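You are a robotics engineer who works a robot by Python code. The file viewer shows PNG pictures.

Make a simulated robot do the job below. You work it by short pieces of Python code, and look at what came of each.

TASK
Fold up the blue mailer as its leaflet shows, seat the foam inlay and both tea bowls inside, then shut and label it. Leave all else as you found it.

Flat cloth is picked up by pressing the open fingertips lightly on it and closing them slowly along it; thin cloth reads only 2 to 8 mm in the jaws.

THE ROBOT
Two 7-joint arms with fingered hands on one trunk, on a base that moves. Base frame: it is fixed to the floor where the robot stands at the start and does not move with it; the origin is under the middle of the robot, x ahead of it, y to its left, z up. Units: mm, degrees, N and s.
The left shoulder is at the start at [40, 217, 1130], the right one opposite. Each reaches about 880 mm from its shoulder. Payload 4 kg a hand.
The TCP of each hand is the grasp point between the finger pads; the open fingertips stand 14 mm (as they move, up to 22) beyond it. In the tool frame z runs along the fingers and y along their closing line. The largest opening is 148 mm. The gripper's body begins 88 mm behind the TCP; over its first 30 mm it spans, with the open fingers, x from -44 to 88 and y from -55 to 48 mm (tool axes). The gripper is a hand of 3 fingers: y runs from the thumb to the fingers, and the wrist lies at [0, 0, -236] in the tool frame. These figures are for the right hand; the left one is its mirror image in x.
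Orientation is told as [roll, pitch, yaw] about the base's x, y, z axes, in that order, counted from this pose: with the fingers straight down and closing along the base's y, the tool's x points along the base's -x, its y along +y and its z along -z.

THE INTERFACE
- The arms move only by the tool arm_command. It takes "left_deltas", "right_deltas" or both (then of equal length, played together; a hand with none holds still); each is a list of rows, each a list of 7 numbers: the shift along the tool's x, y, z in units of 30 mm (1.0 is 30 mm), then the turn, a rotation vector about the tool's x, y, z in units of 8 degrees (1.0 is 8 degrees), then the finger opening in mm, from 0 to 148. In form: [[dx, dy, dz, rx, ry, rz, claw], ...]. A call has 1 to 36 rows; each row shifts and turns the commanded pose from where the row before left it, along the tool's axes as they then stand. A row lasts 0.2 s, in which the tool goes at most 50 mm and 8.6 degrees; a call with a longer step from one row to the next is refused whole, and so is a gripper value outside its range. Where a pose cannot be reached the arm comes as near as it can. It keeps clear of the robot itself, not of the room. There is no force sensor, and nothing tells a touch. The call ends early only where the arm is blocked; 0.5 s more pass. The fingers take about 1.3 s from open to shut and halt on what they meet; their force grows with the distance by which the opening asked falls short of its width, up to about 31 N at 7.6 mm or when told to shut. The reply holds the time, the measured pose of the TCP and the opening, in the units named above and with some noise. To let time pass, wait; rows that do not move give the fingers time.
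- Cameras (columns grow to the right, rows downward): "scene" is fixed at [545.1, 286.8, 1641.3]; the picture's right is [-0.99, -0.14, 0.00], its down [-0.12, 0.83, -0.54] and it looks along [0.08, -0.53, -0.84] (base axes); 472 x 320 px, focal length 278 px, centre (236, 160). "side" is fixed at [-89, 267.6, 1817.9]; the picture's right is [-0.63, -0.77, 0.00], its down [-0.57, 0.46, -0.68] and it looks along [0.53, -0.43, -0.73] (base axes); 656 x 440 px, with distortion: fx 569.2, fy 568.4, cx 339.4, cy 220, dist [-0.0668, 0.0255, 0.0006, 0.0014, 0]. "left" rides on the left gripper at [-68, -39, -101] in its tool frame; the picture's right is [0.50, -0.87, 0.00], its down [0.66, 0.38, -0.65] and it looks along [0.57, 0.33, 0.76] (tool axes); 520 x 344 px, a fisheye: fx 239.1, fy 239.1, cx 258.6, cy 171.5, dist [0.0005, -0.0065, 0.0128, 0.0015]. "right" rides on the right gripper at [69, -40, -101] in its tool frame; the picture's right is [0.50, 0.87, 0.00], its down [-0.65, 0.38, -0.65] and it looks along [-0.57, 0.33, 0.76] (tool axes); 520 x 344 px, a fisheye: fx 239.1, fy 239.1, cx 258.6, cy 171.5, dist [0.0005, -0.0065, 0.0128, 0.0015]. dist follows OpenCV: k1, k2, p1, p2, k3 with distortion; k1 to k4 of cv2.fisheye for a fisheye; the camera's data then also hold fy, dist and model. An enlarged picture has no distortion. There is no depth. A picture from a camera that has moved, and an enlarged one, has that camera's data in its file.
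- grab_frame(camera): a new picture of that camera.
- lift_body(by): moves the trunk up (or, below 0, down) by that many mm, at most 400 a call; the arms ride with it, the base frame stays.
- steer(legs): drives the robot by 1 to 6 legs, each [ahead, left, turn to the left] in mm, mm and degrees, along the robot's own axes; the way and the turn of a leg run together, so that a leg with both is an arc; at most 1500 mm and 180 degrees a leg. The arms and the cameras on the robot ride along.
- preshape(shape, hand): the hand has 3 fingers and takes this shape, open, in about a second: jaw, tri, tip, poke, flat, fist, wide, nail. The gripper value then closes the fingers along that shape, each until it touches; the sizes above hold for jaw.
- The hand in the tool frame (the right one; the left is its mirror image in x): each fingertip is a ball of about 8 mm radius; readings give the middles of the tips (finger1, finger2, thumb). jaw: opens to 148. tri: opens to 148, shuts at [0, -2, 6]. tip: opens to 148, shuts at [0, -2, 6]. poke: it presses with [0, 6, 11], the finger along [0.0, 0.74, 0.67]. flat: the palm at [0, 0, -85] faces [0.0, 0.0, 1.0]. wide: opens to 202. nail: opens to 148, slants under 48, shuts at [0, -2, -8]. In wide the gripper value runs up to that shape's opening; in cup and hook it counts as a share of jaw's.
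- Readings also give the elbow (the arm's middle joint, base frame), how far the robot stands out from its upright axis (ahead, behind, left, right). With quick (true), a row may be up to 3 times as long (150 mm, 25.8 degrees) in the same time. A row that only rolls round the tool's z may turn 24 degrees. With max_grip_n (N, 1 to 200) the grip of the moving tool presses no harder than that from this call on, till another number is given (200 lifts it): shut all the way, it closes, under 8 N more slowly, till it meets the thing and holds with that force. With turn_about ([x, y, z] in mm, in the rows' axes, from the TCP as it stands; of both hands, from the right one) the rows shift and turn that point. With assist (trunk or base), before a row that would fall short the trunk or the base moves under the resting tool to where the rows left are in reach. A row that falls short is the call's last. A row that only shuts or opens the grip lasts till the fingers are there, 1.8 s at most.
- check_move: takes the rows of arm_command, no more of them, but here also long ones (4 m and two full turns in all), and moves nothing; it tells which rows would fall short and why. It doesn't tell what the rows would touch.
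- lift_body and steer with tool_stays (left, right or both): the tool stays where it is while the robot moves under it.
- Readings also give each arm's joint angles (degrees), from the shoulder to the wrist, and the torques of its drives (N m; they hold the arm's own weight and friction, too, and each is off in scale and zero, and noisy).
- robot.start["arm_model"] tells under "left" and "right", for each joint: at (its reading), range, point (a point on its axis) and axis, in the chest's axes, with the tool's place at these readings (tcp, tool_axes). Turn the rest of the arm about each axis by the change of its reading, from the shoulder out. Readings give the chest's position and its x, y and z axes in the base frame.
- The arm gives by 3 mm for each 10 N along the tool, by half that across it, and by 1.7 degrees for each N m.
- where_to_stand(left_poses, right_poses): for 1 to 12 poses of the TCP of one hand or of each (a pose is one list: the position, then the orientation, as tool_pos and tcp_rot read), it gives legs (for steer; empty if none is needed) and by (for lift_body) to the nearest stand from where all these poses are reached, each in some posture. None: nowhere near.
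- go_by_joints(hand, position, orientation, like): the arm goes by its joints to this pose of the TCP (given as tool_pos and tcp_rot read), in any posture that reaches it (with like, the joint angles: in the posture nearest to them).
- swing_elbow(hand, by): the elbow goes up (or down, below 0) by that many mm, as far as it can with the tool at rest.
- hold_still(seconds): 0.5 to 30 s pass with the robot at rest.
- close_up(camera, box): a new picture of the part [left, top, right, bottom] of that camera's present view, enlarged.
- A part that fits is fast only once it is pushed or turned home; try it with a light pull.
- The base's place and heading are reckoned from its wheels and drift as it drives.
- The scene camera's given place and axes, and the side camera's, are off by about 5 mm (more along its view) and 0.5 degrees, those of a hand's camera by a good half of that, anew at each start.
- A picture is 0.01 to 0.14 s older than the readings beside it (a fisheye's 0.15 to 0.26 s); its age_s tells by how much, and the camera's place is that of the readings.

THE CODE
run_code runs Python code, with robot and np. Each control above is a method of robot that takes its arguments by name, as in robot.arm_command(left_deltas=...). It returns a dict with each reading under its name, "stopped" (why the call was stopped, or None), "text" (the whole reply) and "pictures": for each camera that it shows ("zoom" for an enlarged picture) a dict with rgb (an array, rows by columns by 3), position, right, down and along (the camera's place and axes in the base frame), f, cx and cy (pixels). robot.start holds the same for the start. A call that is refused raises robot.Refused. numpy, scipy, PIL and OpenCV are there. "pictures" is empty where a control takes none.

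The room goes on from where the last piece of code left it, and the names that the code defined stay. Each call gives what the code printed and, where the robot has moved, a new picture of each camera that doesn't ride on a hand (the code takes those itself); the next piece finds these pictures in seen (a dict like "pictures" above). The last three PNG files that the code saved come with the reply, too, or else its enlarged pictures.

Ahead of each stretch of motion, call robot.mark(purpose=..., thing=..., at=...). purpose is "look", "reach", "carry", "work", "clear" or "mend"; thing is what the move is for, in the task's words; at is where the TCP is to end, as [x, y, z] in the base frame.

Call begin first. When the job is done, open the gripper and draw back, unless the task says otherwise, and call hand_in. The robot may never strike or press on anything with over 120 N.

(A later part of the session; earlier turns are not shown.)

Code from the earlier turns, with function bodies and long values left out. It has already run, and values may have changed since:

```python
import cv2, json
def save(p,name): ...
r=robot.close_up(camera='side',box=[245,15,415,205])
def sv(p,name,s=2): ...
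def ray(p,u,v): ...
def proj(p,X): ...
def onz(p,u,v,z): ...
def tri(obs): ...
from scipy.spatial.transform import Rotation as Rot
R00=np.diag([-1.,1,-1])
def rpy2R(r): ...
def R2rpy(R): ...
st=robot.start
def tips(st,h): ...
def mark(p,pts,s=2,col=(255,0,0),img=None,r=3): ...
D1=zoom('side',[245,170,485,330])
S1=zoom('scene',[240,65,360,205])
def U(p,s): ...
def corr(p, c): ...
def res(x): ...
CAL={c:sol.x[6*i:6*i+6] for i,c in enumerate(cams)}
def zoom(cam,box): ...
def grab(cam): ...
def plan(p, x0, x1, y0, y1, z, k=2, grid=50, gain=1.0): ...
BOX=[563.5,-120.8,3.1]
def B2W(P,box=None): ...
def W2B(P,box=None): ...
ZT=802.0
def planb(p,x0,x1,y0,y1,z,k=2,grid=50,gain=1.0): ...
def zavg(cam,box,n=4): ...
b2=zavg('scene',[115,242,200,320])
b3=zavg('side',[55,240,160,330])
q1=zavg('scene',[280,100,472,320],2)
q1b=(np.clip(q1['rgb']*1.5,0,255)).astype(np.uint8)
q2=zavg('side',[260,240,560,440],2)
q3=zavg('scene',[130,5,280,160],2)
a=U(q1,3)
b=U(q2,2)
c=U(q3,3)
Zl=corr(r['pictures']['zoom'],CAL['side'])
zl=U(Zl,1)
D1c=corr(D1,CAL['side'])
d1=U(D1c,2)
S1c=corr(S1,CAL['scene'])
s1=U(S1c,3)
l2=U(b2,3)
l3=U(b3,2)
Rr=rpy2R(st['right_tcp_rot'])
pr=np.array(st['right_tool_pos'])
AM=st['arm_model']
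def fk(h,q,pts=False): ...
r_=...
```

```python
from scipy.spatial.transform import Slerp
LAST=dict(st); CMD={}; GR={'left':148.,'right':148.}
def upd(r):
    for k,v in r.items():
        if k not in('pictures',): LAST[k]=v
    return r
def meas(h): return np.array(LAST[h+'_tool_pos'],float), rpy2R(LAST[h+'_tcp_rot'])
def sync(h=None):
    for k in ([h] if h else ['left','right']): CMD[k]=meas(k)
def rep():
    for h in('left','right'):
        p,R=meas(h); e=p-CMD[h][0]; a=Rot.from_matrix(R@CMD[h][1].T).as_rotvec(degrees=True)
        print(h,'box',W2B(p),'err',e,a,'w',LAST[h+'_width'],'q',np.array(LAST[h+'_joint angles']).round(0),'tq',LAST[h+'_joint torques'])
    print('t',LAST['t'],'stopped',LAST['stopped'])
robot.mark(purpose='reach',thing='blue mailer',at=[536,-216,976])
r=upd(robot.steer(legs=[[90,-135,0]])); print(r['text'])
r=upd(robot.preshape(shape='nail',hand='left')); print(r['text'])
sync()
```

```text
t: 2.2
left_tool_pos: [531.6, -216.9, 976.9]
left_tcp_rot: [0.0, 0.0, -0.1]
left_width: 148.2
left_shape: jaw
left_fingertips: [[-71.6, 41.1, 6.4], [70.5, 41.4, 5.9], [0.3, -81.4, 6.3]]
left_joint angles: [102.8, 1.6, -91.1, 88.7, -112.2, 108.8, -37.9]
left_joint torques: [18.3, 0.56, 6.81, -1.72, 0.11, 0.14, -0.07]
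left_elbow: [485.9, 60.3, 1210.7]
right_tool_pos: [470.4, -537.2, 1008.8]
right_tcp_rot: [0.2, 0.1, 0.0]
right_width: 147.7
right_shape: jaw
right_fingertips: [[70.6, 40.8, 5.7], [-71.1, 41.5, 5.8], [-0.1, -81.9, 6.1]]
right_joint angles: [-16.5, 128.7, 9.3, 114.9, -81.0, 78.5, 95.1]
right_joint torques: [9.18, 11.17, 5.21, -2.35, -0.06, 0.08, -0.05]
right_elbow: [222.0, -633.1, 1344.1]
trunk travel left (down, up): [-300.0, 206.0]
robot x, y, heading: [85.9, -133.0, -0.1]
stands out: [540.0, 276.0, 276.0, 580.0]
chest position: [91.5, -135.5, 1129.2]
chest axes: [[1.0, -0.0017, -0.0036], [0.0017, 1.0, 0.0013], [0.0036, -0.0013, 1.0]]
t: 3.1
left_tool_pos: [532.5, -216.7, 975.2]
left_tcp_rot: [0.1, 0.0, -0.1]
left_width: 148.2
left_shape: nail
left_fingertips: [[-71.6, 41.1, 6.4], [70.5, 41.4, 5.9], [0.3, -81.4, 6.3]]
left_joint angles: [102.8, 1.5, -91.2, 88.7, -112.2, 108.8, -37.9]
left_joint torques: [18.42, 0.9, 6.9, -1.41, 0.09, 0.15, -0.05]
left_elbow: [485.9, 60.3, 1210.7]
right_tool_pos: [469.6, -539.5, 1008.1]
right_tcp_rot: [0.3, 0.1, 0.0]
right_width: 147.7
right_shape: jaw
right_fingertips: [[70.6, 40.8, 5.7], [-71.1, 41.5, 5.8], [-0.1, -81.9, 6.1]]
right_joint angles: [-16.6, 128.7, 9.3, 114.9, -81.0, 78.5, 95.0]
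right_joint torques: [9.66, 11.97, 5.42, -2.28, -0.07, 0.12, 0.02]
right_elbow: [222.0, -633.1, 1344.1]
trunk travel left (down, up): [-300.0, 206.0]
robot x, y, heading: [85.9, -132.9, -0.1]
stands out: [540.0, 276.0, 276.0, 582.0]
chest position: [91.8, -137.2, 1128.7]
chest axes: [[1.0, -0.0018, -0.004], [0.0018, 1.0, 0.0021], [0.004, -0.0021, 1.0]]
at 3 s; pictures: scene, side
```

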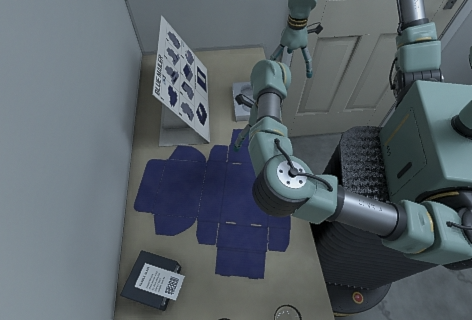

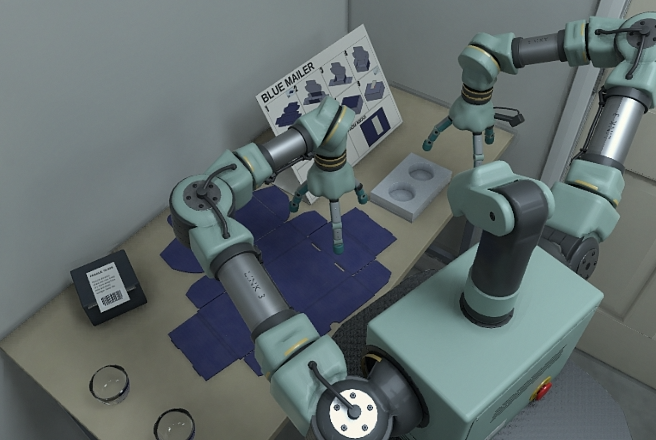

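```python
r=robot.grab_frame(camera='left'); print(r.keys(), r['text'])
def half(pts): return pts
def blank_lines(ang=None):
    # outline of each panel in the box frame, for fold angles in degrees
    A=dict(front=0,back=0,eFL=0,eFR=0,eBL=0,eBR=0,sL=0,sR=0,aL=0,aR=0,bL=0,bR=0,lid=0,dL=0,dR=0,tuck=0); A.update(ang or {})
    def H(p,ax,a):
        R=Rot.from_rotvec(np.array(ax,float)*np.radians(a)).as_matrix(); T=np.eye(4); T[:3,:3]=R; p=np.array([p[0],p[1],1.0]); T[:3,3]=p-R@p; return T
    out={}
    def add(n,T,poly): 
        P=np.array([[x,y,2.0,1] for x,y in poly]); out[n]=(P@T.T)[:,:3]
    add('base',np.eye(4),[(76.5,118),(76.5,-118),(-76.5,-118),(-76.5,118)])
    for n,sx in(('front',-1),('back',1)):
        T=H((sx*76.5,0),(0,-sx,0),A[n]); add(n,T,[(sx*76.5,114.5),(sx*149,114.5),(sx*149,-114.5),(sx*76.5,-114.5)])
        for m,sy in(('L',1),('R',-1)):
            k='e'+n[0].upper()+m; T2=T@H((0,sy*114.5),(sy,0,0),A[k])
            add(k,T2,[(sx*x,sy*y) for x,y in[(80,114.5),(80,183),(84,187),(131,187),(143.5,161),(147,114.5)]])
        if n=='back':
            TL=T@H((149.5,0),(0,-1,0),A['lid']); add('lid',TL,[(149.5,106.5),(298,106.5),(298,-106.5),(149.5,-106.5)])
            add('tuck',TL@H((298,0),(0,-1,0),A['tuck']),[(298,103),(348,103),(360,96),(365,83),(365,-83),(360,-96),(348,-103),(298,-103)])
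            for m,sy in(('L',1),('R',-1)):
                add('d'+m,TL@H((0,sy*106.5),(sy,0,0),A['d'+m]),[(x,sy*y) for x,y in[(152.5,106.5),(154,118),(160,130),(170,142),(190,157),(214,170.5),(269,170.5),(291,106.5)]])
    for m,sy in(('L',1),('R',-1)):
        T=H((0,sy*118),(sy,0,0),A['s'+m]); add('s'+m,T,[(78,sy*118),(78,sy*191),(-78,sy*191),(-78,sy*118)])
        T=T@H((0,sy*191),(sy,0,0),A['a'+m]); add('a'+m,T,[(73.5,sy*191),(73.5,sy*197.5),(-73.5,sy*197.5),(-73.5,sy*191)])
        T=T@H((0,sy*197.5),(sy,0,0),A['b'+m]); add('b'+m,T,[(x,sy*y) for x,y in[(73.5,197.5),(70.5,268.5),(55,268.5),(53,271.5),(27,271.5),(25,268.5),(-25,268.5),(-27,271.5),(-53,271.5),(-55,268.5),(-70.5,268.5),(-73.5,197.5)]])
        for sx in(1,-1): add('slot%s%d'%(m,sx),np.eye(4),[(sx*24,sy*109),(sx*56,sy*109),(sx*56,sy*113.5),(sx*24,sy*113.5)])
    return out
def over(p,ang=None,s=2,gain=1.4,box=None,only=None):
    a=cv2.resize(np.clip(p['rgb']*float(gain),0,255).astype(np.uint8),None,fx=s,fy=s,interpolation=cv2.INTER_CUBIC)
    if ang is False: return a
    for n,P in blank_lines(ang).items():
        if only and n not in only: continue
        Q=np.vstack([np.linspace(P[i],P[(i+1)%len(P)],8) for i in range(len(P))])
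        W=B2W(Q,box)
        if np.min((W-p['position'])@p['along'])<5 and p.get('model')!='fisheye': continue
        q=(proj(p,W)+.5)*s-.5
        cv2.polylines(a,[np.round(q*8).astype(np.int32)],True,(255,120,0),1,cv2.LINE_AA,3)
    return a
L1=grab('left'); R1=grab('right')
sv(over(L1,s=2.5,gain=1.2),'a.png',1); sv(over(R1,s=2.5,gain=1.2),'b.png',1)
b1=zavg('side',[75,350,215,440]); sv(over(b1,False),'c.png',1)
```

```text
dict_keys(['stopped', 'text', 'taken', 'pictures']) taken
at 3 s; pictures: a.png, b.png, c.png
```

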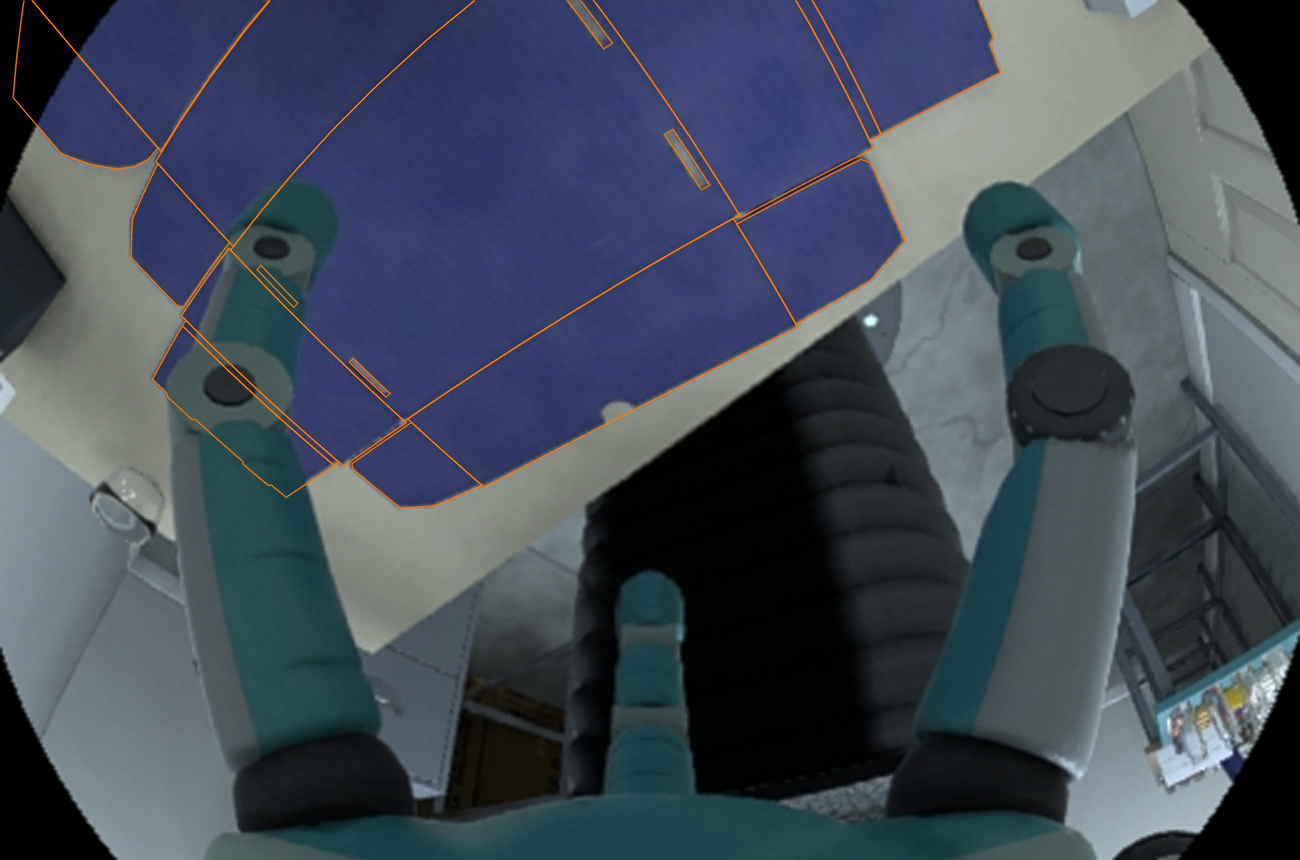

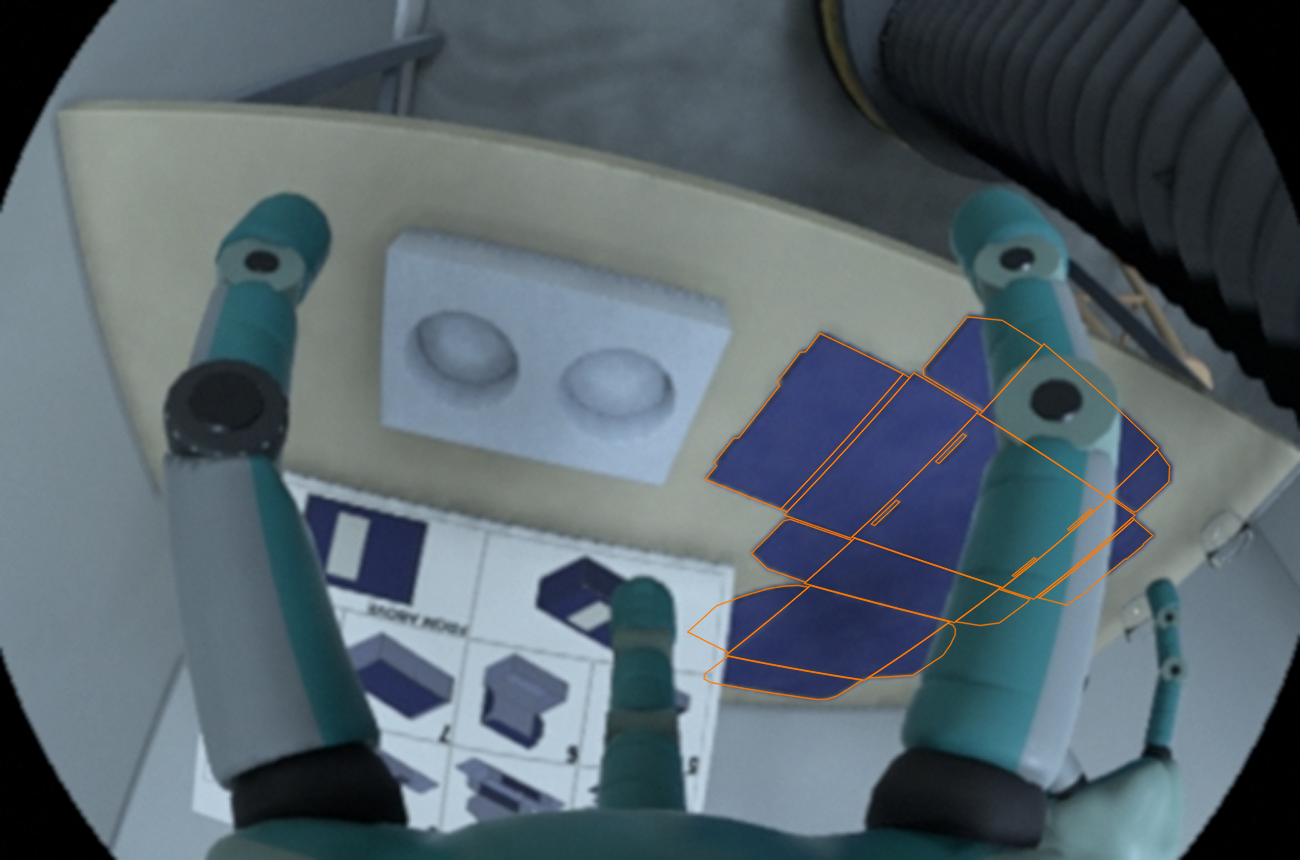

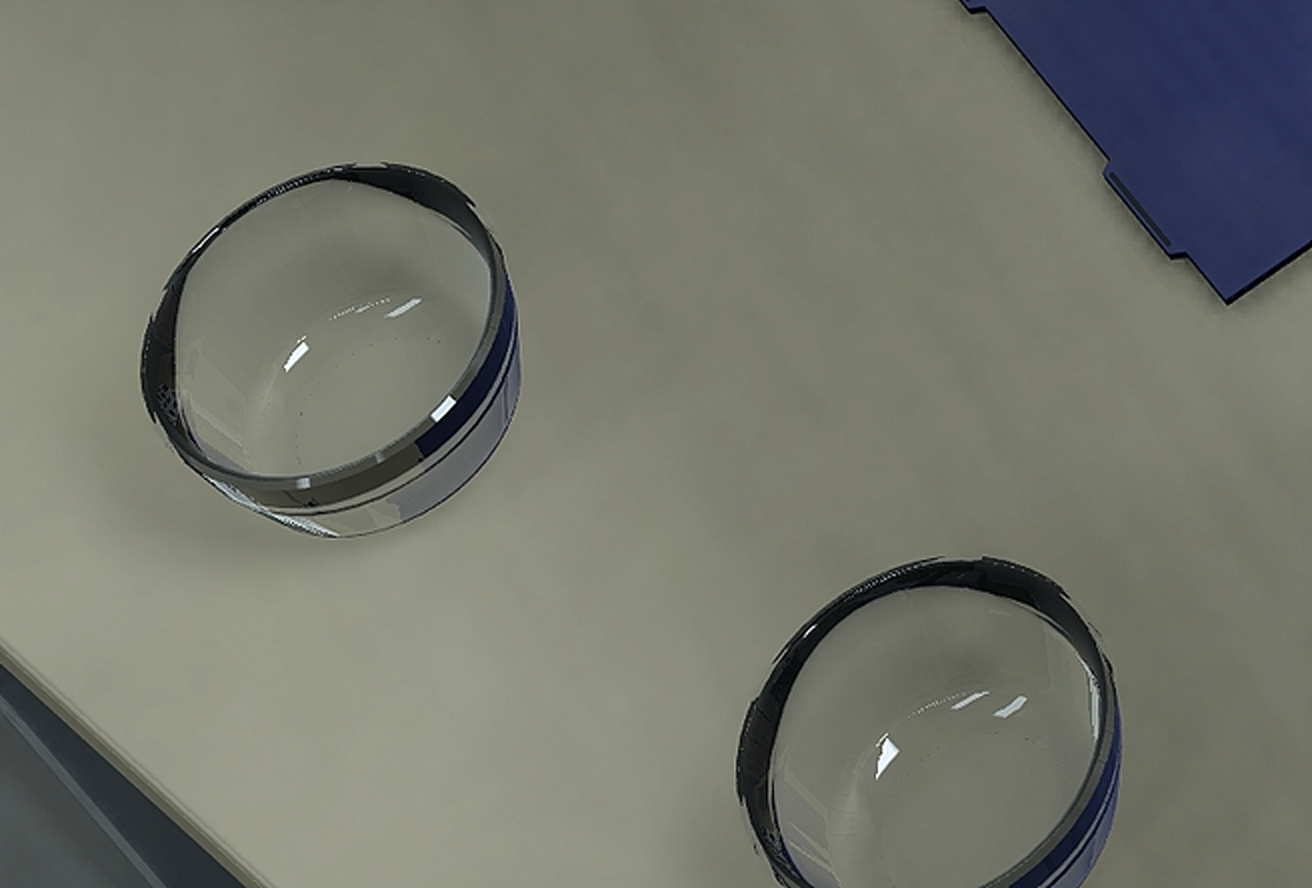

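```python
def Rz(a): return Rot.from_euler('z',a,degrees=True).as_matrix()
def ori(az,tilt,spin,box=None):
    box=box or BOX; a=np.radians(az)
    return Rz(box[2])@Rot.from_rotvec(np.array([-np.sin(a),np.cos(a),0])*np.radians(tilt)).as_matrix()@Rz(spin)@R00
def rdist(A,B): return np.degrees(Rot.from_matrix(A.T@B).magnitude())
def rlerp(A,B,s): return A@Rot.from_rotvec(Rot.from_matrix(A.T@B).as_rotvec()*s).as_matrix()
def traj(h,wps,v=30,w=7,n=None,ease=True,smooth=0,start=None):
    """wps: list of (p,R,g[,v]); returns poses, one per row, at about v mm and w deg a row"""
    P=[start or (CMD[h][0],CMD[h][1],GR[h])]; Tm=[0]
    for wp in wps:
        p,R,g=wp[:3]; vv=wp[3] if len(wp)>3 else v
        p=P[-1][0] if p is None else np.array(p,float); R=P[-1][1] if R is None else R; g=P[-1][2] if g is None else g
        Tm.append(Tm[-1]+max(np.linalg.norm(p-P[-1][0])/vv,rdist(P[-1][1],R)/w,abs(g-P[-1][2])/22,1e-3)); P.append((p,R,g))
    Tm=np.array(Tm); T=Tm[-1]
    if n is None: n=int(np.ceil(T))+(2 if ease else 0)
    wt=np.ones(n)
    if ease and n>=4: wt[0]=wt[-1]=.35; wt[1]=wt[-2]=.75
    ts=np.cumsum(wt)/wt.sum()*T
    def at(t):
        t=min(max(t,0),T); i=min(np.searchsorted(Tm,t,side='right')-1,len(P)-2); s=(t-Tm[i])/(Tm[i+1]-Tm[i])
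        return (P[i][0]*(1-s)+P[i+1][0]*s,rlerp(P[i][1],P[i+1][1],s),P[i][2]*(1-s)+P[i+1][2]*s)
    out=[]
    for t in ts:
        p,R,g=at(t); k=min(smooth,t,T-t)
        if k>1e-6:
            L=[at(t+d) for d in np.linspace(-k,k,9)]; p=np.mean([x[0] for x in L],0); R=Rot.from_matrix([x[1] for x in L]).mean().as_matrix()
        out.append((p,R,g))
    return out
def rows(h,T,start=None):
    p,R=start or CMD[h]; out=[]
    for p2,R2,g in T:
        out.append(list(R.T@(p2-p)/30)+list(Rot.from_matrix(R.T@R2).as_rotvec(degrees=True)/8)+[float(np.clip(g,0,202))]); p,R=p2,R2
    return [[float(x) for x in r] for r in out]
def pad(TL,TR):
    n=max(len(TL or []),len(TR or []))
    f=lambda T: None if not T else T+[T[-1]]*(n-len(T))
    return f(TL),f(TR)
def check(TL=None,TR=None):
    TL,TR=pad(TL,TR); kw={}
    for h,T in(('left',TL),('right',TR)):
        if T:
            if len(T)>36: T=[T[int(round(i))] for i in np.linspace(0,len(T)-1,36)]
            kw[h+'_deltas']=rows(h,T)
    r=robot.check_move(**kw); return r['text']
def run(TL=None,TR=None,quiet=False,**kw):
    TL,TR=pad(TL,TR); n=len(TL or TR)
    for i in range(0,n,36):
        k=dict(kw)
        for h,T in(('left',TL),('right',TR)):
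            if T: k[h+'_deltas']=rows(h,T[i:i+36])
        r=upd(robot.arm_command(**k))
        for h,T in(('left',TL),('right',TR)):
            if T: e=T[i:i+36][-1]; CMD[h]=(e[0],e[1]); GR[h]=e[2]
        if r['stopped']: print('STOPPED',r['text']); break
    if not quiet: rep()
    return r
# own IK, to foresee postures
def chest():
    C=np.array(LAST['chest axes']).T; u_,_,v_=np.linalg.svd(C); return np.array(LAST['chest position']),u_@v_
def ik(h,p,R,q0):
    c,C=chest(); pt=C.T@(p-c); Rt=C.T@R; q=np.array(q0,float); rg=np.array(AM[h]['range'])
    for it in range(60):
        pp,RR,P,A=fk(h,q,True)
        e=np.r_[pt-pp,200*Rot.from_matrix(Rt@RR.T).as_rotvec()]
        J=np.vstack([np.cross(A,pp-P).T,200*A.T])
        if np.linalg.norm(e)<.2: break
        m=np.minimum(q-rg[:,0],rg[:,1]-q); W=np.diag(np.clip(m/20,0.01,1))
        dq=W@J.T@np.linalg.solve(J@W@J.T+25*np.eye(6),e)
        q=np.clip(q+np.clip(np.degrees(dq),-8,8),rg[:,0],rg[:,1])
    return q,np.linalg.norm(e),C@P[3]+c
def foresee(h,T,every=4,q=None):
    q=np.array(LAST[h+'_joint angles']) if q is None else q
    for i,(p,R,g) in enumerate(T):
        q,e,el=ik(h,p,R,q)
        if every and (i%every==0 or i==len(T)-1 or e>2): print(i,q.round(0),round(e,1),el.round(0))
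    return q
def campose(h,n=4):
    # tool pose from the hand camera's data, without moving
    ps=[robot.grab_frame(camera=h)['pictures'][h]['position'] for _ in range(n)]; return np.mean(ps,0),np.std(ps,0)
print(campose('left'),campose('right'),CMD)
RL=ori(0,0,30); RR_=ori(-90,30,50)
TL=traj('left',[(B2W([-140,45,45]),RL,30)],n=16)
TR=traj('right',[(B2W([0,-150,110]),ori(-90,25,40),20),(B2W([10,-60,27]),RR_,0,20)],smooth=2.5)
print(len(TL),len(TR)); foresee('left',TL); foresee('right',TR); print(check(TL,TR))
```

```text
(array([ 600.5, -257.5, 1077.7]), array([0., 0., 0.])) (array([ 401.5, -577.7, 1110.4]), array([0., 0., 0.])) {'left': (array([ 532.5, -216.7,  975.2]), array([[-1.,  0.,  0.],
       [ 0.,  1.,  0.],
       [-0.,  0., -1.]])), 'right': (array([ 469.6, -539.5, 1008.1]), array([[-1.,  0., -0.],
       [-0.,  1.,  0.],
       [ 0.,  0., -1.]]))}
16 19
0 [ 102.    2.  -91.   89. -113.  108.  -37.] 0.1 [ 486.   62. 1205.]
4 [  98.    8.  -91.  102. -117.  107.  -21.] 0.0 [ 490.  101. 1178.]
8 [  93.   14.  -92.  114. -122.  107.   -5.] 0.0 [ 489.  138. 1146.]
12 [  88.   19.  -93.  124. -128.  107.   10.] 0.0 [ 482.  172. 1113.]
15 [  85.   22.  -94.  129. -132.  107.   16.] 0.1 [ 476.  190. 1095.]
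0 [-19. 129.  11. 114. -80.  77.  94.] 0.0 [ 230. -634. 1339.]
4 [-35. 131.  26. 115. -75.  65.  92.] 0.0 [ 291. -620. 1318.]
8 [-52. 137.  40. 110. -69.  55.  84.] 0.0 [ 363. -586. 1282.]
12 [-65. 145.  47. 104. -63.  46.  75.] 0.0 [ 419. -543. 1242.]
13 [-66. 147.  46. 103. -61.  43.  72.] 7.7 [ 426. -533. 1240.]
14 [-66. 147.  45. 102. -59.  40.  72.] 30.3 [ 426. -533. 1240.]
15 [-66. 147.  45. 102. -58.  36.  71.] 52.9 [ 426. -533. 1239.]
16 [-66. 147.  45. 102. -56.  33.  70.] 75.8 [ 426. -533. 1239.]
17 [-66. 147.  44. 101. -55.  31.  69.] 93.2 [ 426. -533. 1239.]
18 [-66. 147.  44. 101. -55.  30.  69.] 101.3 [ 426. -533. 1239.]
right hand would fall short: row 14, 15, 16, 17, 18, 19 (row 14: joint 1, 2 at its end (1 is at the shoulder); short by 4.0 mm and 0.0 degrees; the last pose is in reach with the trunk moved by 100.0 mm; with assist the robot looks for a place from which the rows are in reach)
left fingertips at the last pose, as now bent (base frame): [[457.0, -10.0, 843.0], [338.0, -87.0, 843.0], [465.0, -151.0, 844.0]]
right fingertips at the last pose, as now bent (base frame): [[501.0, -205.0, 811.0], [587.0, -106.0, 865.0], [641.0, -219.0, 799.0]]
at 3 s; pictures: scene, side
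```

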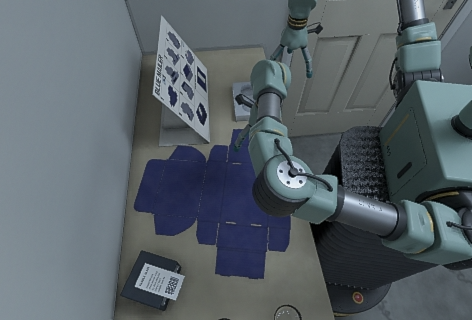

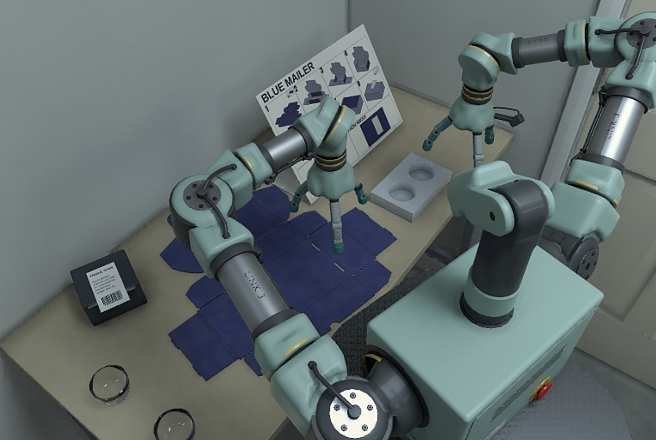

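```python
rng=np.random.default_rng(0)
def sols(h,p,R,n=60):
    rg=np.array(AM[h]['range']); S=[]
    for i in range(n):
        q,e,el=ik(h,p,R,rng.uniform(rg[:,0]*.8,rg[:,1]*.8))
        if e<.5: S.append((np.min(np.minimum(q-rg[:,0],rg[:,1]-q)),q,el))
    S.sort(key=lambda s:-s[0]); return S
for m,q,el in sols('right',B2W([10,-60,27]),RR_)[:22]: print(round(m),q.round(0),el.round(0))
print()
for m,q,el in sols('left',B2W([-140,45,45]),RL)[:16]: print(round(m),q.round(0),el.round(0))
```

```text
45 [  75.   34.  -86.   99. -107.   73.   76.] [ 435. -534. 1051.]
45 [  49.   23.  -42.   99.  111. -117.  -48.] [ 400. -474.  918.]
34 [  93.   32. -113.   99.  122.  -50.  -75.] [ 451. -521. 1137.]
32 [  44.   16.  -31.   99.  113. -132.  -43.] [ 390. -441.  890.]
25 [  52.   26.  -49.   99. -139.  109.   59.] [ 406. -492.  938.]
18 [ 103.   27. -129.   99.  -65.   36.   73.] [ 459. -496. 1186.]
14 [  47.   22.  -40.   99. -150.  120.   51.] [ 398. -468.  912.]
13 [  47.   21.  -39.   99. -151.  120.   50.] [ 397. -467.  911.]
10 [  46.   20.  -37.   99. -154.  123.   48.] [ 395. -461.  905.]
6 [ 109.   21. -141.   99.  -43.   28.   60.] [ 463. -468. 1220.]
4 [  39.    6.  -18.   99.  123. -160.  -29.] [ 377. -383.  864.]
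2 [ 39.   6. -17.  99. 162. 160.   9.] [ 377. -382.  864.]
0 [  43.   16.  -31.   99. -164.  133.   40.] [ 390. -439.  890.]
0 [  39.    5.  -16.   99.  126. -164.  -26.] [ 376. -377.  862.]
0 [ 39.   7. -18.  99. 164. 159.  11.] [ 378. -384.  864.]
0 [  39.    5.  -16.   99.  126. -164.  -26.] [ 376. -377.  862.]
0 [ 112.   17. -147.   99.  -26.   25.   47.] [ 464. -446. 1238.]
0 [ 112.   17. -147.   99.  -26.   25.   47.] [ 464. -446. 1238.]
0 [ 112.   17. -147.   99.  -26.   25.   47.] [ 464. -446. 1238.]

15 [ 116.   10. -130.  129.  105.  -56. -112.] [ 464.  120. 1270.]
15 [ 115.   10. -130.  129.  105.  -56. -112.] [ 464.  121. 1269.]
15 [ 103.   18. -115.  129. -116.   78.   31.] [ 478.  166. 1196.]
15 [  81.   22.  -90.  129. -136.  113.   13.] [ 473.  191. 1074.]
15 [  64.   20.  -71.  129.  135. -146.  -75.] [451. 177. 986.]
15 [  83.   22.  -93.  129. -133.  110.   15.] [ 475.  191. 1087.]
15 [  73.   22.  -81.  129. -146.  127.    3.] [ 464.  188. 1031.]
15 [  73.   22.  -81.  129. -146.  127.    4.] [ 465.  188. 1033.]
15 [  80.   22.  -88.  129. -138.  116.   11.] [ 472.  191. 1067.]
8 [  67.   21.  -75.  129. -156.  139.   -6.] [ 456.  182. 1002.]
8 [  61.   18.  -68.  129.  142. -156.  -68.] [444. 170. 968.]
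0 [  64.   19.  -71.  129. -164.  148.  -14.] [450. 176. 983.]
0 [  59.   18.  -66.  129.  148. -164.  -61.] [441. 166. 959.]
at 3 s; pictures: none, as the robot has not moved
```

```python
ph=B2W([10,-100,75]); 
qh,e,el=ik('right',ph,RR_,[80,34,-92,99,-100,66,76]); print(qh,e,el)
q0=np.array(LAST['right_joint angles']); c,C=chest()
for s_ in np.linspace(0,1,9):
    p,R,P,A=fk('right',q0+(qh-q0)*s_,True); print(C@p+c,(C@R)[:,2],C@P[3]+c,C@P[5]+c)
print(check(TL))
```

```text
[ 85.1  40.2 -91.7 100.8 -96.8  72.   72.5] 0.04313730355293495 [ 423.7 -564.8 1103.2]
[ 465.4 -537.3 1011.4] [ 0.  0. -1.] [ 221.1 -633.7 1343.5] [ 465.1 -537.4 1247.1]
[ 451.8 -581.4  992.6] [ 0.1  0.1 -1. ] [ 167.6 -675.9 1295. ] [ 430.4 -611.4 1225.4]
[ 447.9 -591.9  954.1] [ 0.2  0.3 -0.9] [ 140.  -703.9 1229.1] [ 410.4 -655.3 1178. ]
[ 461.  -567.7  910.1] [ 0.2  0.4 -0.9] [ 143.1 -716.5 1158.5] [ 415.  -664.8 1119.9]
[ 488.3 -513.5  874.8] [ 0.2  0.5 -0.8] [ 175.9 -713.2 1096.7] [ 444.1 -639.9 1068.8]
[ 520.7 -438.8  856.5] [ 0.1  0.6 -0.8] [ 231.7 -694.7 1055.3] [ 488.3 -585.5 1038.2]
[ 548.4 -356.4  855.1] [ 0.1  0.7 -0.8] [ 299.9 -662.5 1041.9] [ 533.8 -510.  1033.3]
[ 566.7 -279.6  864.2] [-0.   0.6 -0.8] [ 367.9 -618.4 1058.8] [ 568.3 -423.8 1050.6]
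[ 578.9 -220.1  877. ] [-0.   0.5 -0.9] [ 423.7 -564.8 1103.2] [ 585.2 -337.9 1081.1]
every row is in reach
left fingertips at the last pose, as now bent (base frame): [[457.0, -10.0, 843.0], [338.0, -87.0, 843.0], [465.0, -151.0, 844.0]]
at 3 s; pictures: scene, side
```

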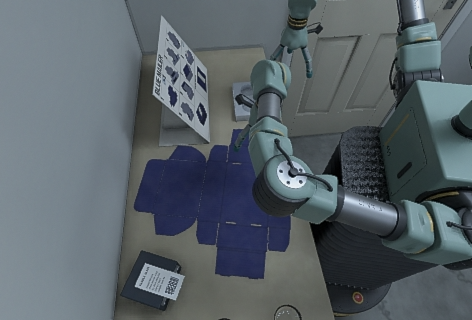

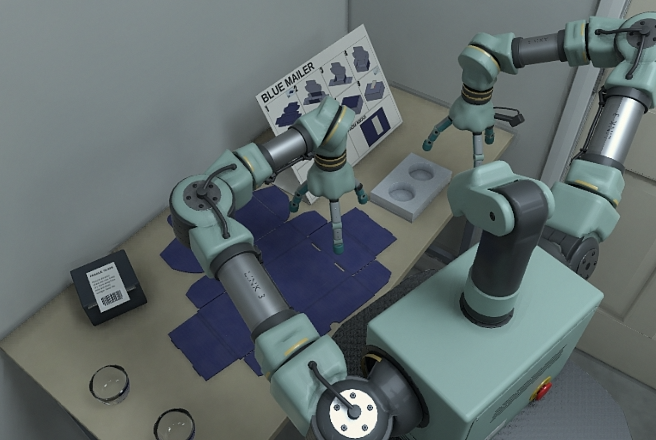

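```python
ph=B2W([0,-190,160]); Rh=ori(-90,20,45)
qh,e,el=ik('right',ph,Rh,[88,40,-92,99,-96,72,72]); print(qh,e,el)
low=1e9
for s_ in np.linspace(0,1,21):
    p,R,P,A=fk('right',q0+(qh-q0)*s_,True); low=min(low,((C@R@np.array(LAST['right_fingertips']).T).T+C@p+c)[:,2].min())
print('lowest tip',low)
assert low>875
robot.mark(purpose='reach',thing='front wall of the blue mailer',at=list(TL[-1][0]))
run(TL); print(LAST['left_fingertips'])
robot.mark(purpose='reach',thing='base of the blue mailer',at=list(B2W([10,-60,17])))
r=upd(robot.go_by_joints(hand='right',position=[float(x) for x in ph],orientation=[float(x) for x in R2rpy(Rh)],like=[float(x) for x in qh]))
CMD['right']=(ph,Rh); rep()
L1=grab('left'); sv(over(L1,s=2.5,gain=1.2),'a.png',1)
```

```text
[101.8  47.1 -97.4 102.1 -94.9  88.3  68.5] 0.014508359272398519 [ 391.9 -599.4 1181.1]
lowest tip 857.6001776637302
Traceback (most recent call last):
  File "code17", line 8, in <module>
    assert low>875
           ^^^^^^^
AssertionError
at 3 s; pictures: none, as the robot has not moved
```

```python
TR=traj('right',[(CMD['right'][0]+[25,70,0],ori(-90,5,10),0)],n=16)
print(check(TL,TR))
robot.mark(purpose='reach',thing='front wall of the blue mailer',at=[float(x) for x in TL[-1][0]])
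run(TL,TR); print(LAST['left_fingertips'],LAST['right_fingertips'])
q0=np.array(LAST['right_joint angles']); c,C=chest()
low=1e9
for s_ in np.linspace(0,1,21):
    p,R,P,A=fk('right',q0+(qh-q0)*s_,True); low=min(low,((C@R@np.array(LAST['right_fingertips']).T).T+C@p+c)[:,2].min())
print('lowest tip',low)
L1=grab('left'); sv(over(L1,s=2.5,gain=1.2),'a.png',1)
z=zoom('left',[150,40,370,250]); sv(over(z,False,2,1.6),'b.png',1)
```

```text
every row is in reach
left fingertips at the last pose, as now bent (base frame): [[457.0, -10.0, 843.0], [338.0, -87.0, 843.0], [465.0, -151.0, 844.0]]
right fingertips at the last pose, as now bent (base frame): [[415.0, -444.0, 1006.0], [554.0, -412.0, 1009.0], [512.0, -547.0, 997.0]]
left box [-140.2   44.4   48.2] err [-0.2 -0.6  3.2] [ 0.2  0.1 -0.1] w 28.3 q [  86.   22.  -94.  130. -131.  107.   18.] tq [16.15, -0.62, 6.09, 0.44, 0.1, 0.19, -0.05]
right box [ -88.8 -342.8  208. ] err [-1.2  1.6  1.9] [-0.3 -0.1 -0.2] w 0.0 q [-26. 133.  20. 115. -75.  74.  89.] tq [11.57, 10.16, 4.99, -2.15, 0.05, 0.17, -0.05]
t 7.7 stopped None
[[-20.1, 11.7, -7.5], [18.8, 10.8, -8.0], [-0.4, -22.8, -8.2]] [[5.0, 2.8, 6.2], [-5.3, 2.6, 5.8], [0.1, -5.1, 6.1]]
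lowest tip 911.9114773707474
at 8 s; pictures: scene, side, a.png, b.png
```

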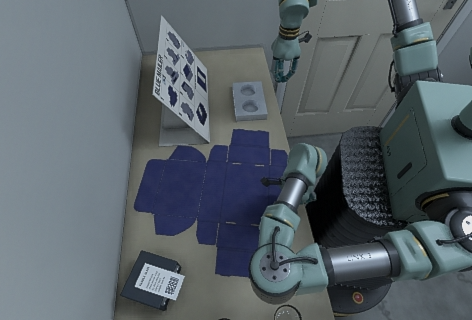

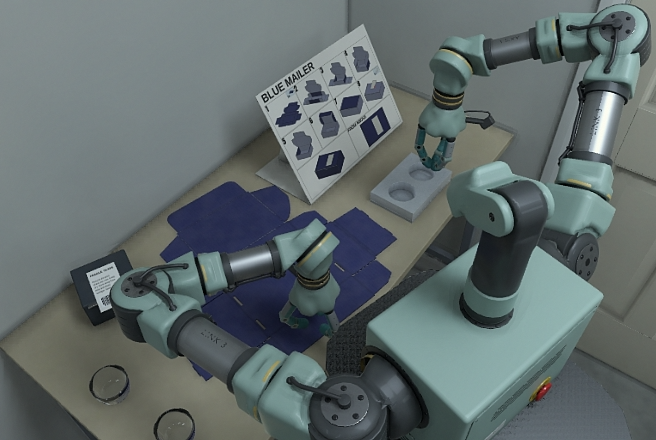

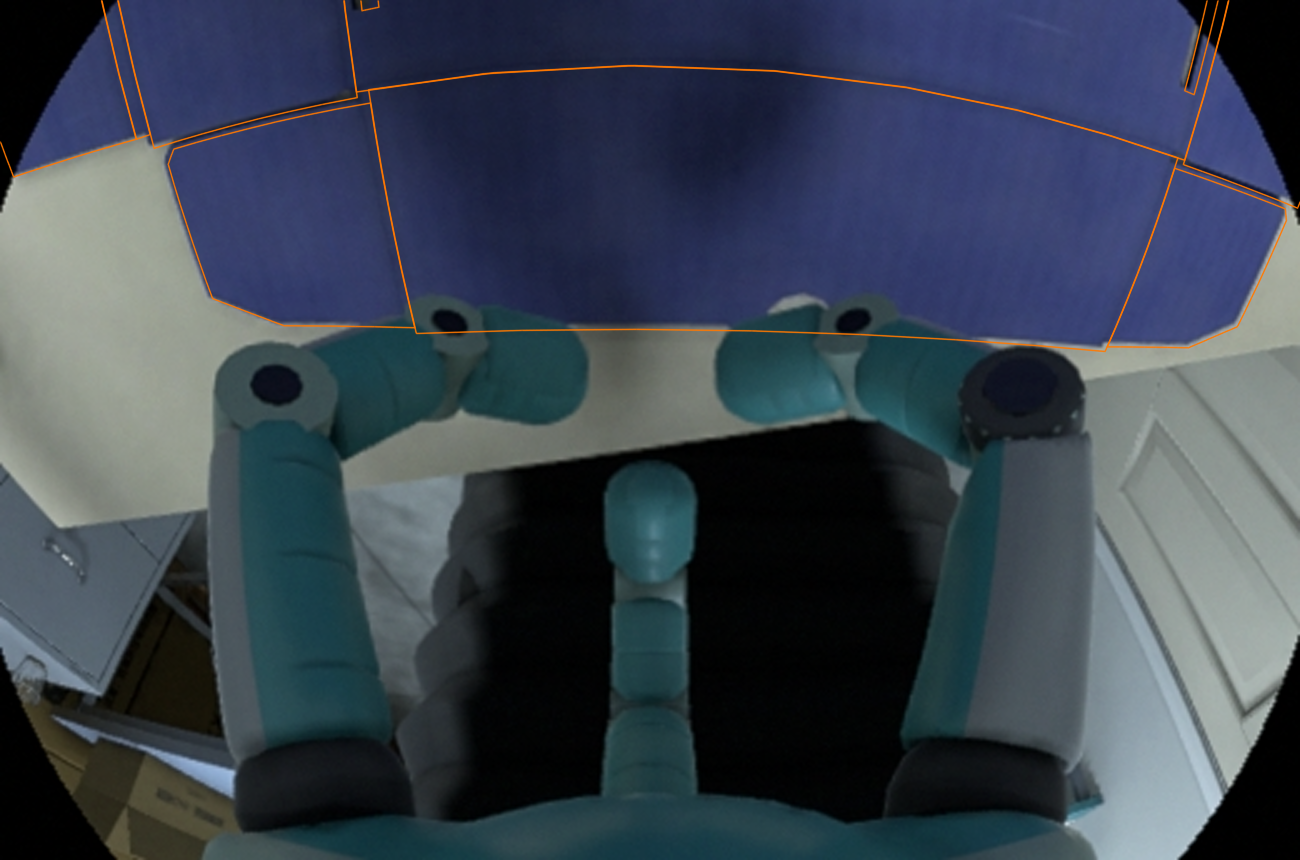

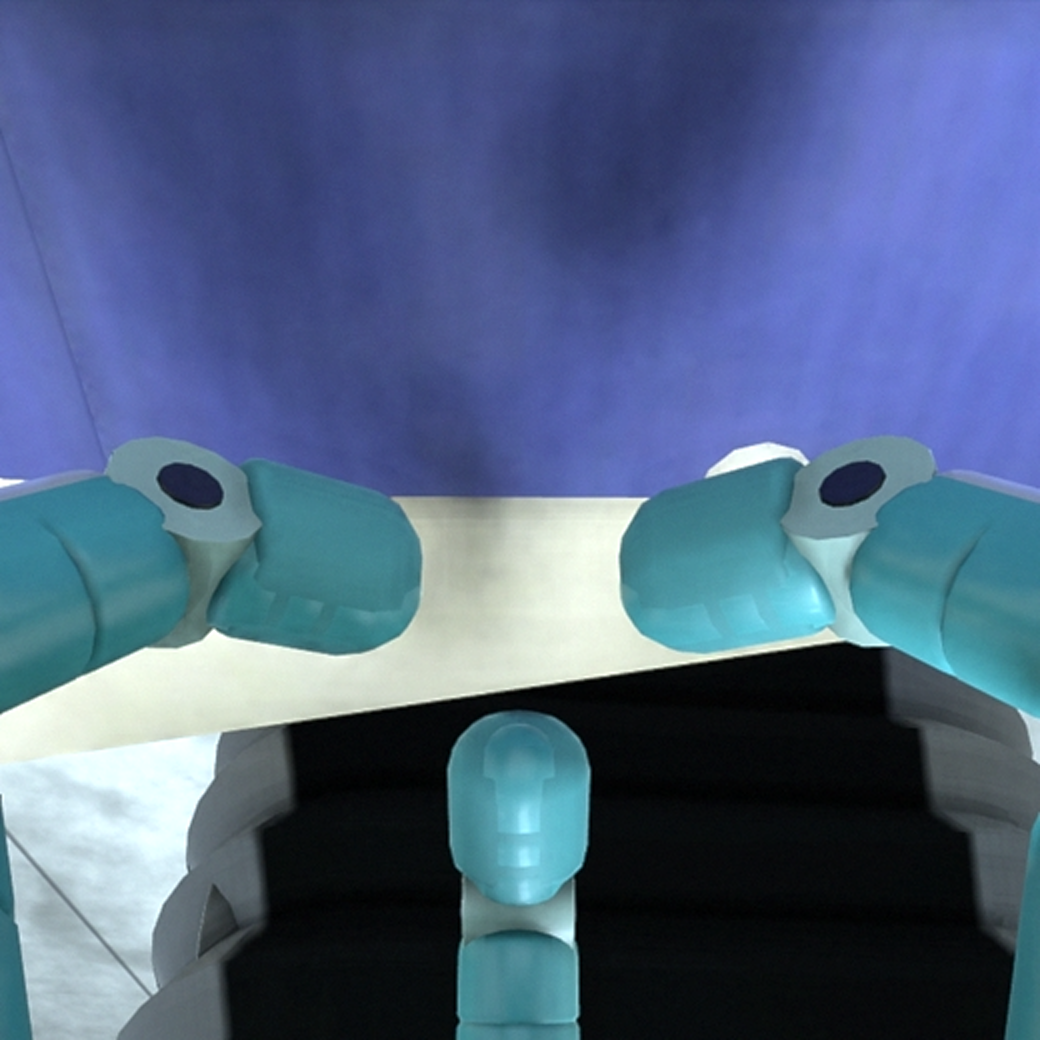

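```python
robot.mark(purpose='reach',thing='base of the blue mailer',at=[float(x) for x in B2W([10,-60,17])])
r=upd(robot.go_by_joints(hand='right',position=[float(x) for x in ph],orientation=[float(x) for x in R2rpy(Rh)],like=[float(x) for x in qh]))
CMD['right']=(ph,Rh); rep()
TR=traj('right',[(B2W([10,-75,50]),RR_,0),(B2W([10,-60,24]),RR_,0,15)],smooth=1.5)
foresee('right',TR); t=check(None,TR); print(t)
assert t.startswith('every')
run(None,TR)
R1=grab('right'); sv(over(R1,s=2.5,gain=1.2),'a.png',1)
```

```text
left box [-139.7   45.4   47.8] err [0.2 0.4 2.8] [ 0.2  0.1 -0.1] w 28.3 q [  85.   22.  -94.  130. -131.  107.   18.] tq [15.57, -0.33, 6.19, 0.5, 0.08, 0.15, -0.01]
right box [  -0.3 -190.2  160. ] err [-0.3 -0.2  0. ] [-0.1 -0.1 -0.1] w 0.0 q [101.  48. -96. 103. -96.  89.  69.] tq [16.37, -0.7, 6.67, -0.2, 0.11, 0.08, 0.01]
t 12.7 stopped None
0 [100.  47. -96. 103. -96.  88.  69.] 0.1 [ 395. -597. 1172.]
4 [ 88.  41. -94. 102. -98.  74.  75.] 0.0 [ 423. -567. 1119.]
8 [  81.   35.  -94.   99. -100.   66.   78.] 0.1 [ 439. -536. 1076.]
9 [  80.   35.  -94.   99. -101.   66.   78.] 0.0 [ 440. -534. 1074.]
every row is in reach
right fingertips at the last pose, as now bent (base frame): [[571.0, -179.0, 820.0], [577.0, -172.0, 824.0], [581.0, -180.0, 819.0]]
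left box [-139.6   45.6   47.9] err [0.3 0.6 2.9] [ 0.2  0.1 -0.1] w 28.3 q [  85.   22.  -94.  130. -131.  107.   18.] tq [15.66, -0.46, 6.23, 0.21, 0.13, 0.16, -0.03]
right box [  9.3 -58.5  22.9] err [-0.8  1.5 -1.1] [-0.1  0.1 -0.1] w 0.0 q [  80.   35.  -93.  100. -102.   66.   79.] tq [17.29, 1.4, 6.77, 1.36, 0.13, -0.24, 0.06]
t 15.0 stopped None
at 15 s; pictures: scene, side, a.png
```

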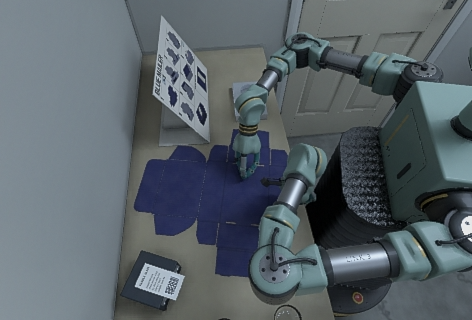

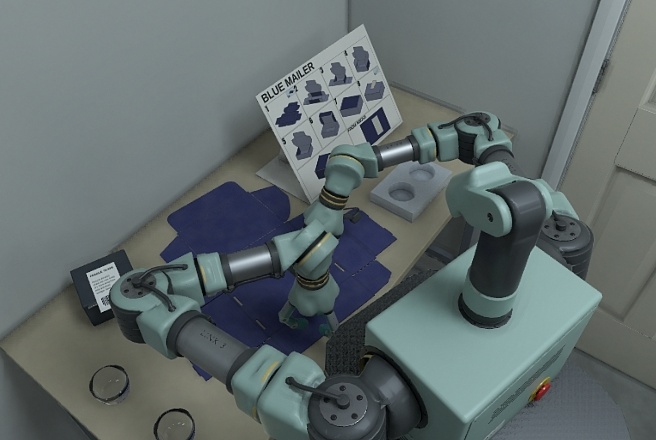

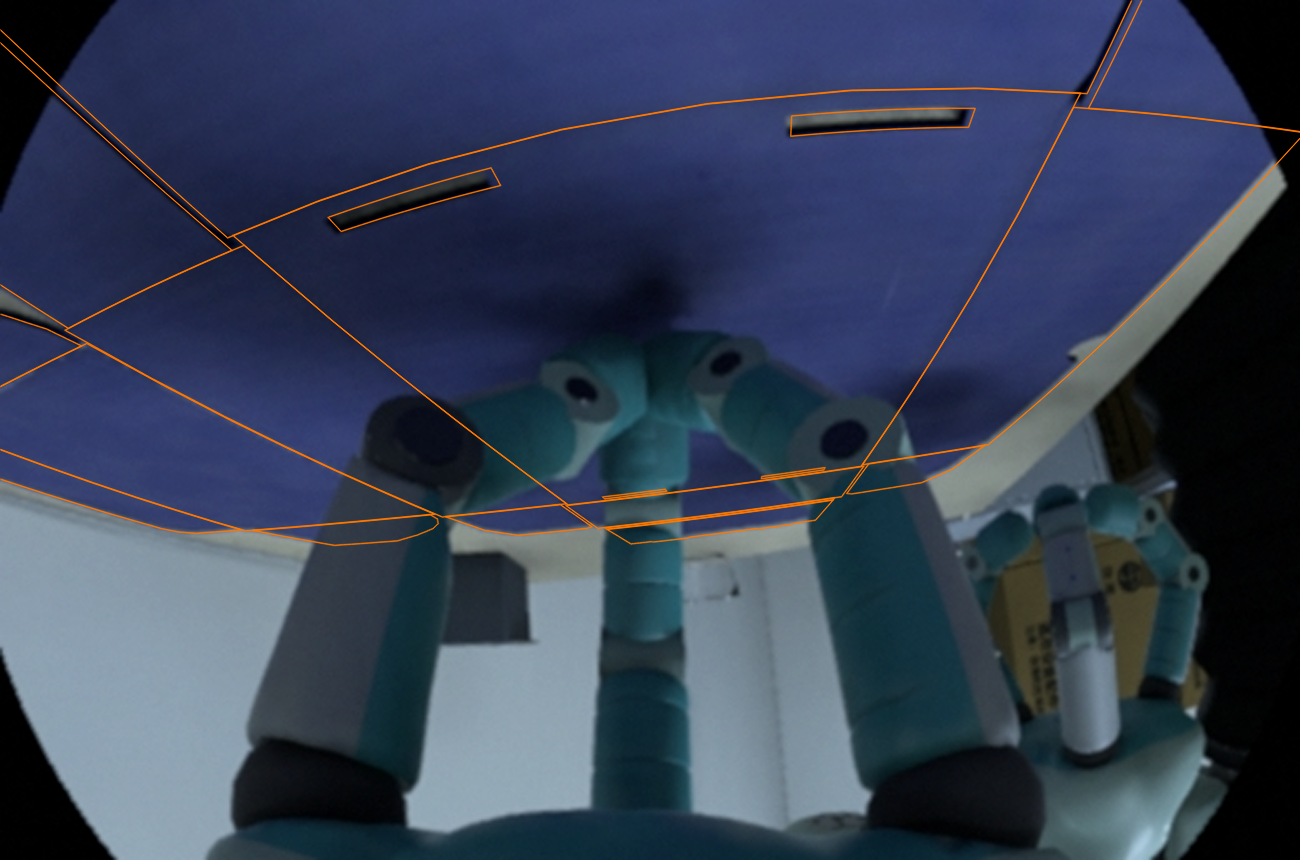

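```python
def jac(h):
    q=LAST[h+'_joint angles']; pp,RR,P,A=fk(h,q,True); c,C=chest()
    return (C@np.cross(A,pp-P).T)/1000
def force(h,tq0,tq=None):
    # force of the surroundings on the TCP, from the change of the drive torques
    tq=np.array(LAST[h+'_joint torques'] if tq is None else tq); J=jac(h); w=1/np.array([.6,.6,.3,.3,.06,.06,.06])
    return -np.linalg.lstsq(J.T*w[:,None],(tq-np.array(tq0))*w,rcond=None)[0]
def shift(h,d,n=2,g=None,box=True):
    d=Rz(BOX[2])@np.array(d,float) if box else np.array(d,float)
    return traj(h,[(CMD[h][0]+d,None,g)],n=n)
tq0=LAST['right_joint torques']
robot.mark(purpose='work',thing='base of the blue mailer (hold it down)',at=[float(x) for x in B2W([10,-60,15])])
for i,dz in enumerate([-6,-2,-2,-2]):
    run(None,shift('right',[0,0,dz],2 if i==0 else 1),quiet=True)
    F=force('right',tq0); print(W2B(meas('right')[0]),W2B(CMD['right'][0]),F,LAST['right_joint torques'],LAST['right_fingertips'])
    if F[2]>4: break
z=zoom('right',[365,175,505,265]); sv(over(z,False,2,2.2),'b.png',1)
```

```text
[  9.  -59.8  17.1] [ 10. -60.  18.] [-0.   0.3  0.3] [17.3, 1.15, 6.63, 1.24, 0.08, -0.18, -0.02] [[5.0, 2.8, 6.2], [-5.3, 2.6, 5.8], [0.1, -5.1, 6.1]]
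[  9.1 -60.   16.9] [ 10. -60.  16.] [-0.1  1.5  1.3] [15.62, 2.41, 6.35, 0.76, -0.08, 0.02, -0.02] [[4.9, 4.3, 5.5], [-4.9, 3.9, 5.6], [0.1, -5.1, 6.1]]
[  9.3 -60.   16.6] [ 10. -60.  14.] [-0.8 -0.   4.8] [15.04, 1.25, 5.27, 0.81, -0.27, -0.03, 0.03] [[4.9, 4.3, 5.5], [-4.9, 3.9, 5.6], [0.1, -4.0, 4.5]]
at 16 s; pictures: scene, side, b.png
```

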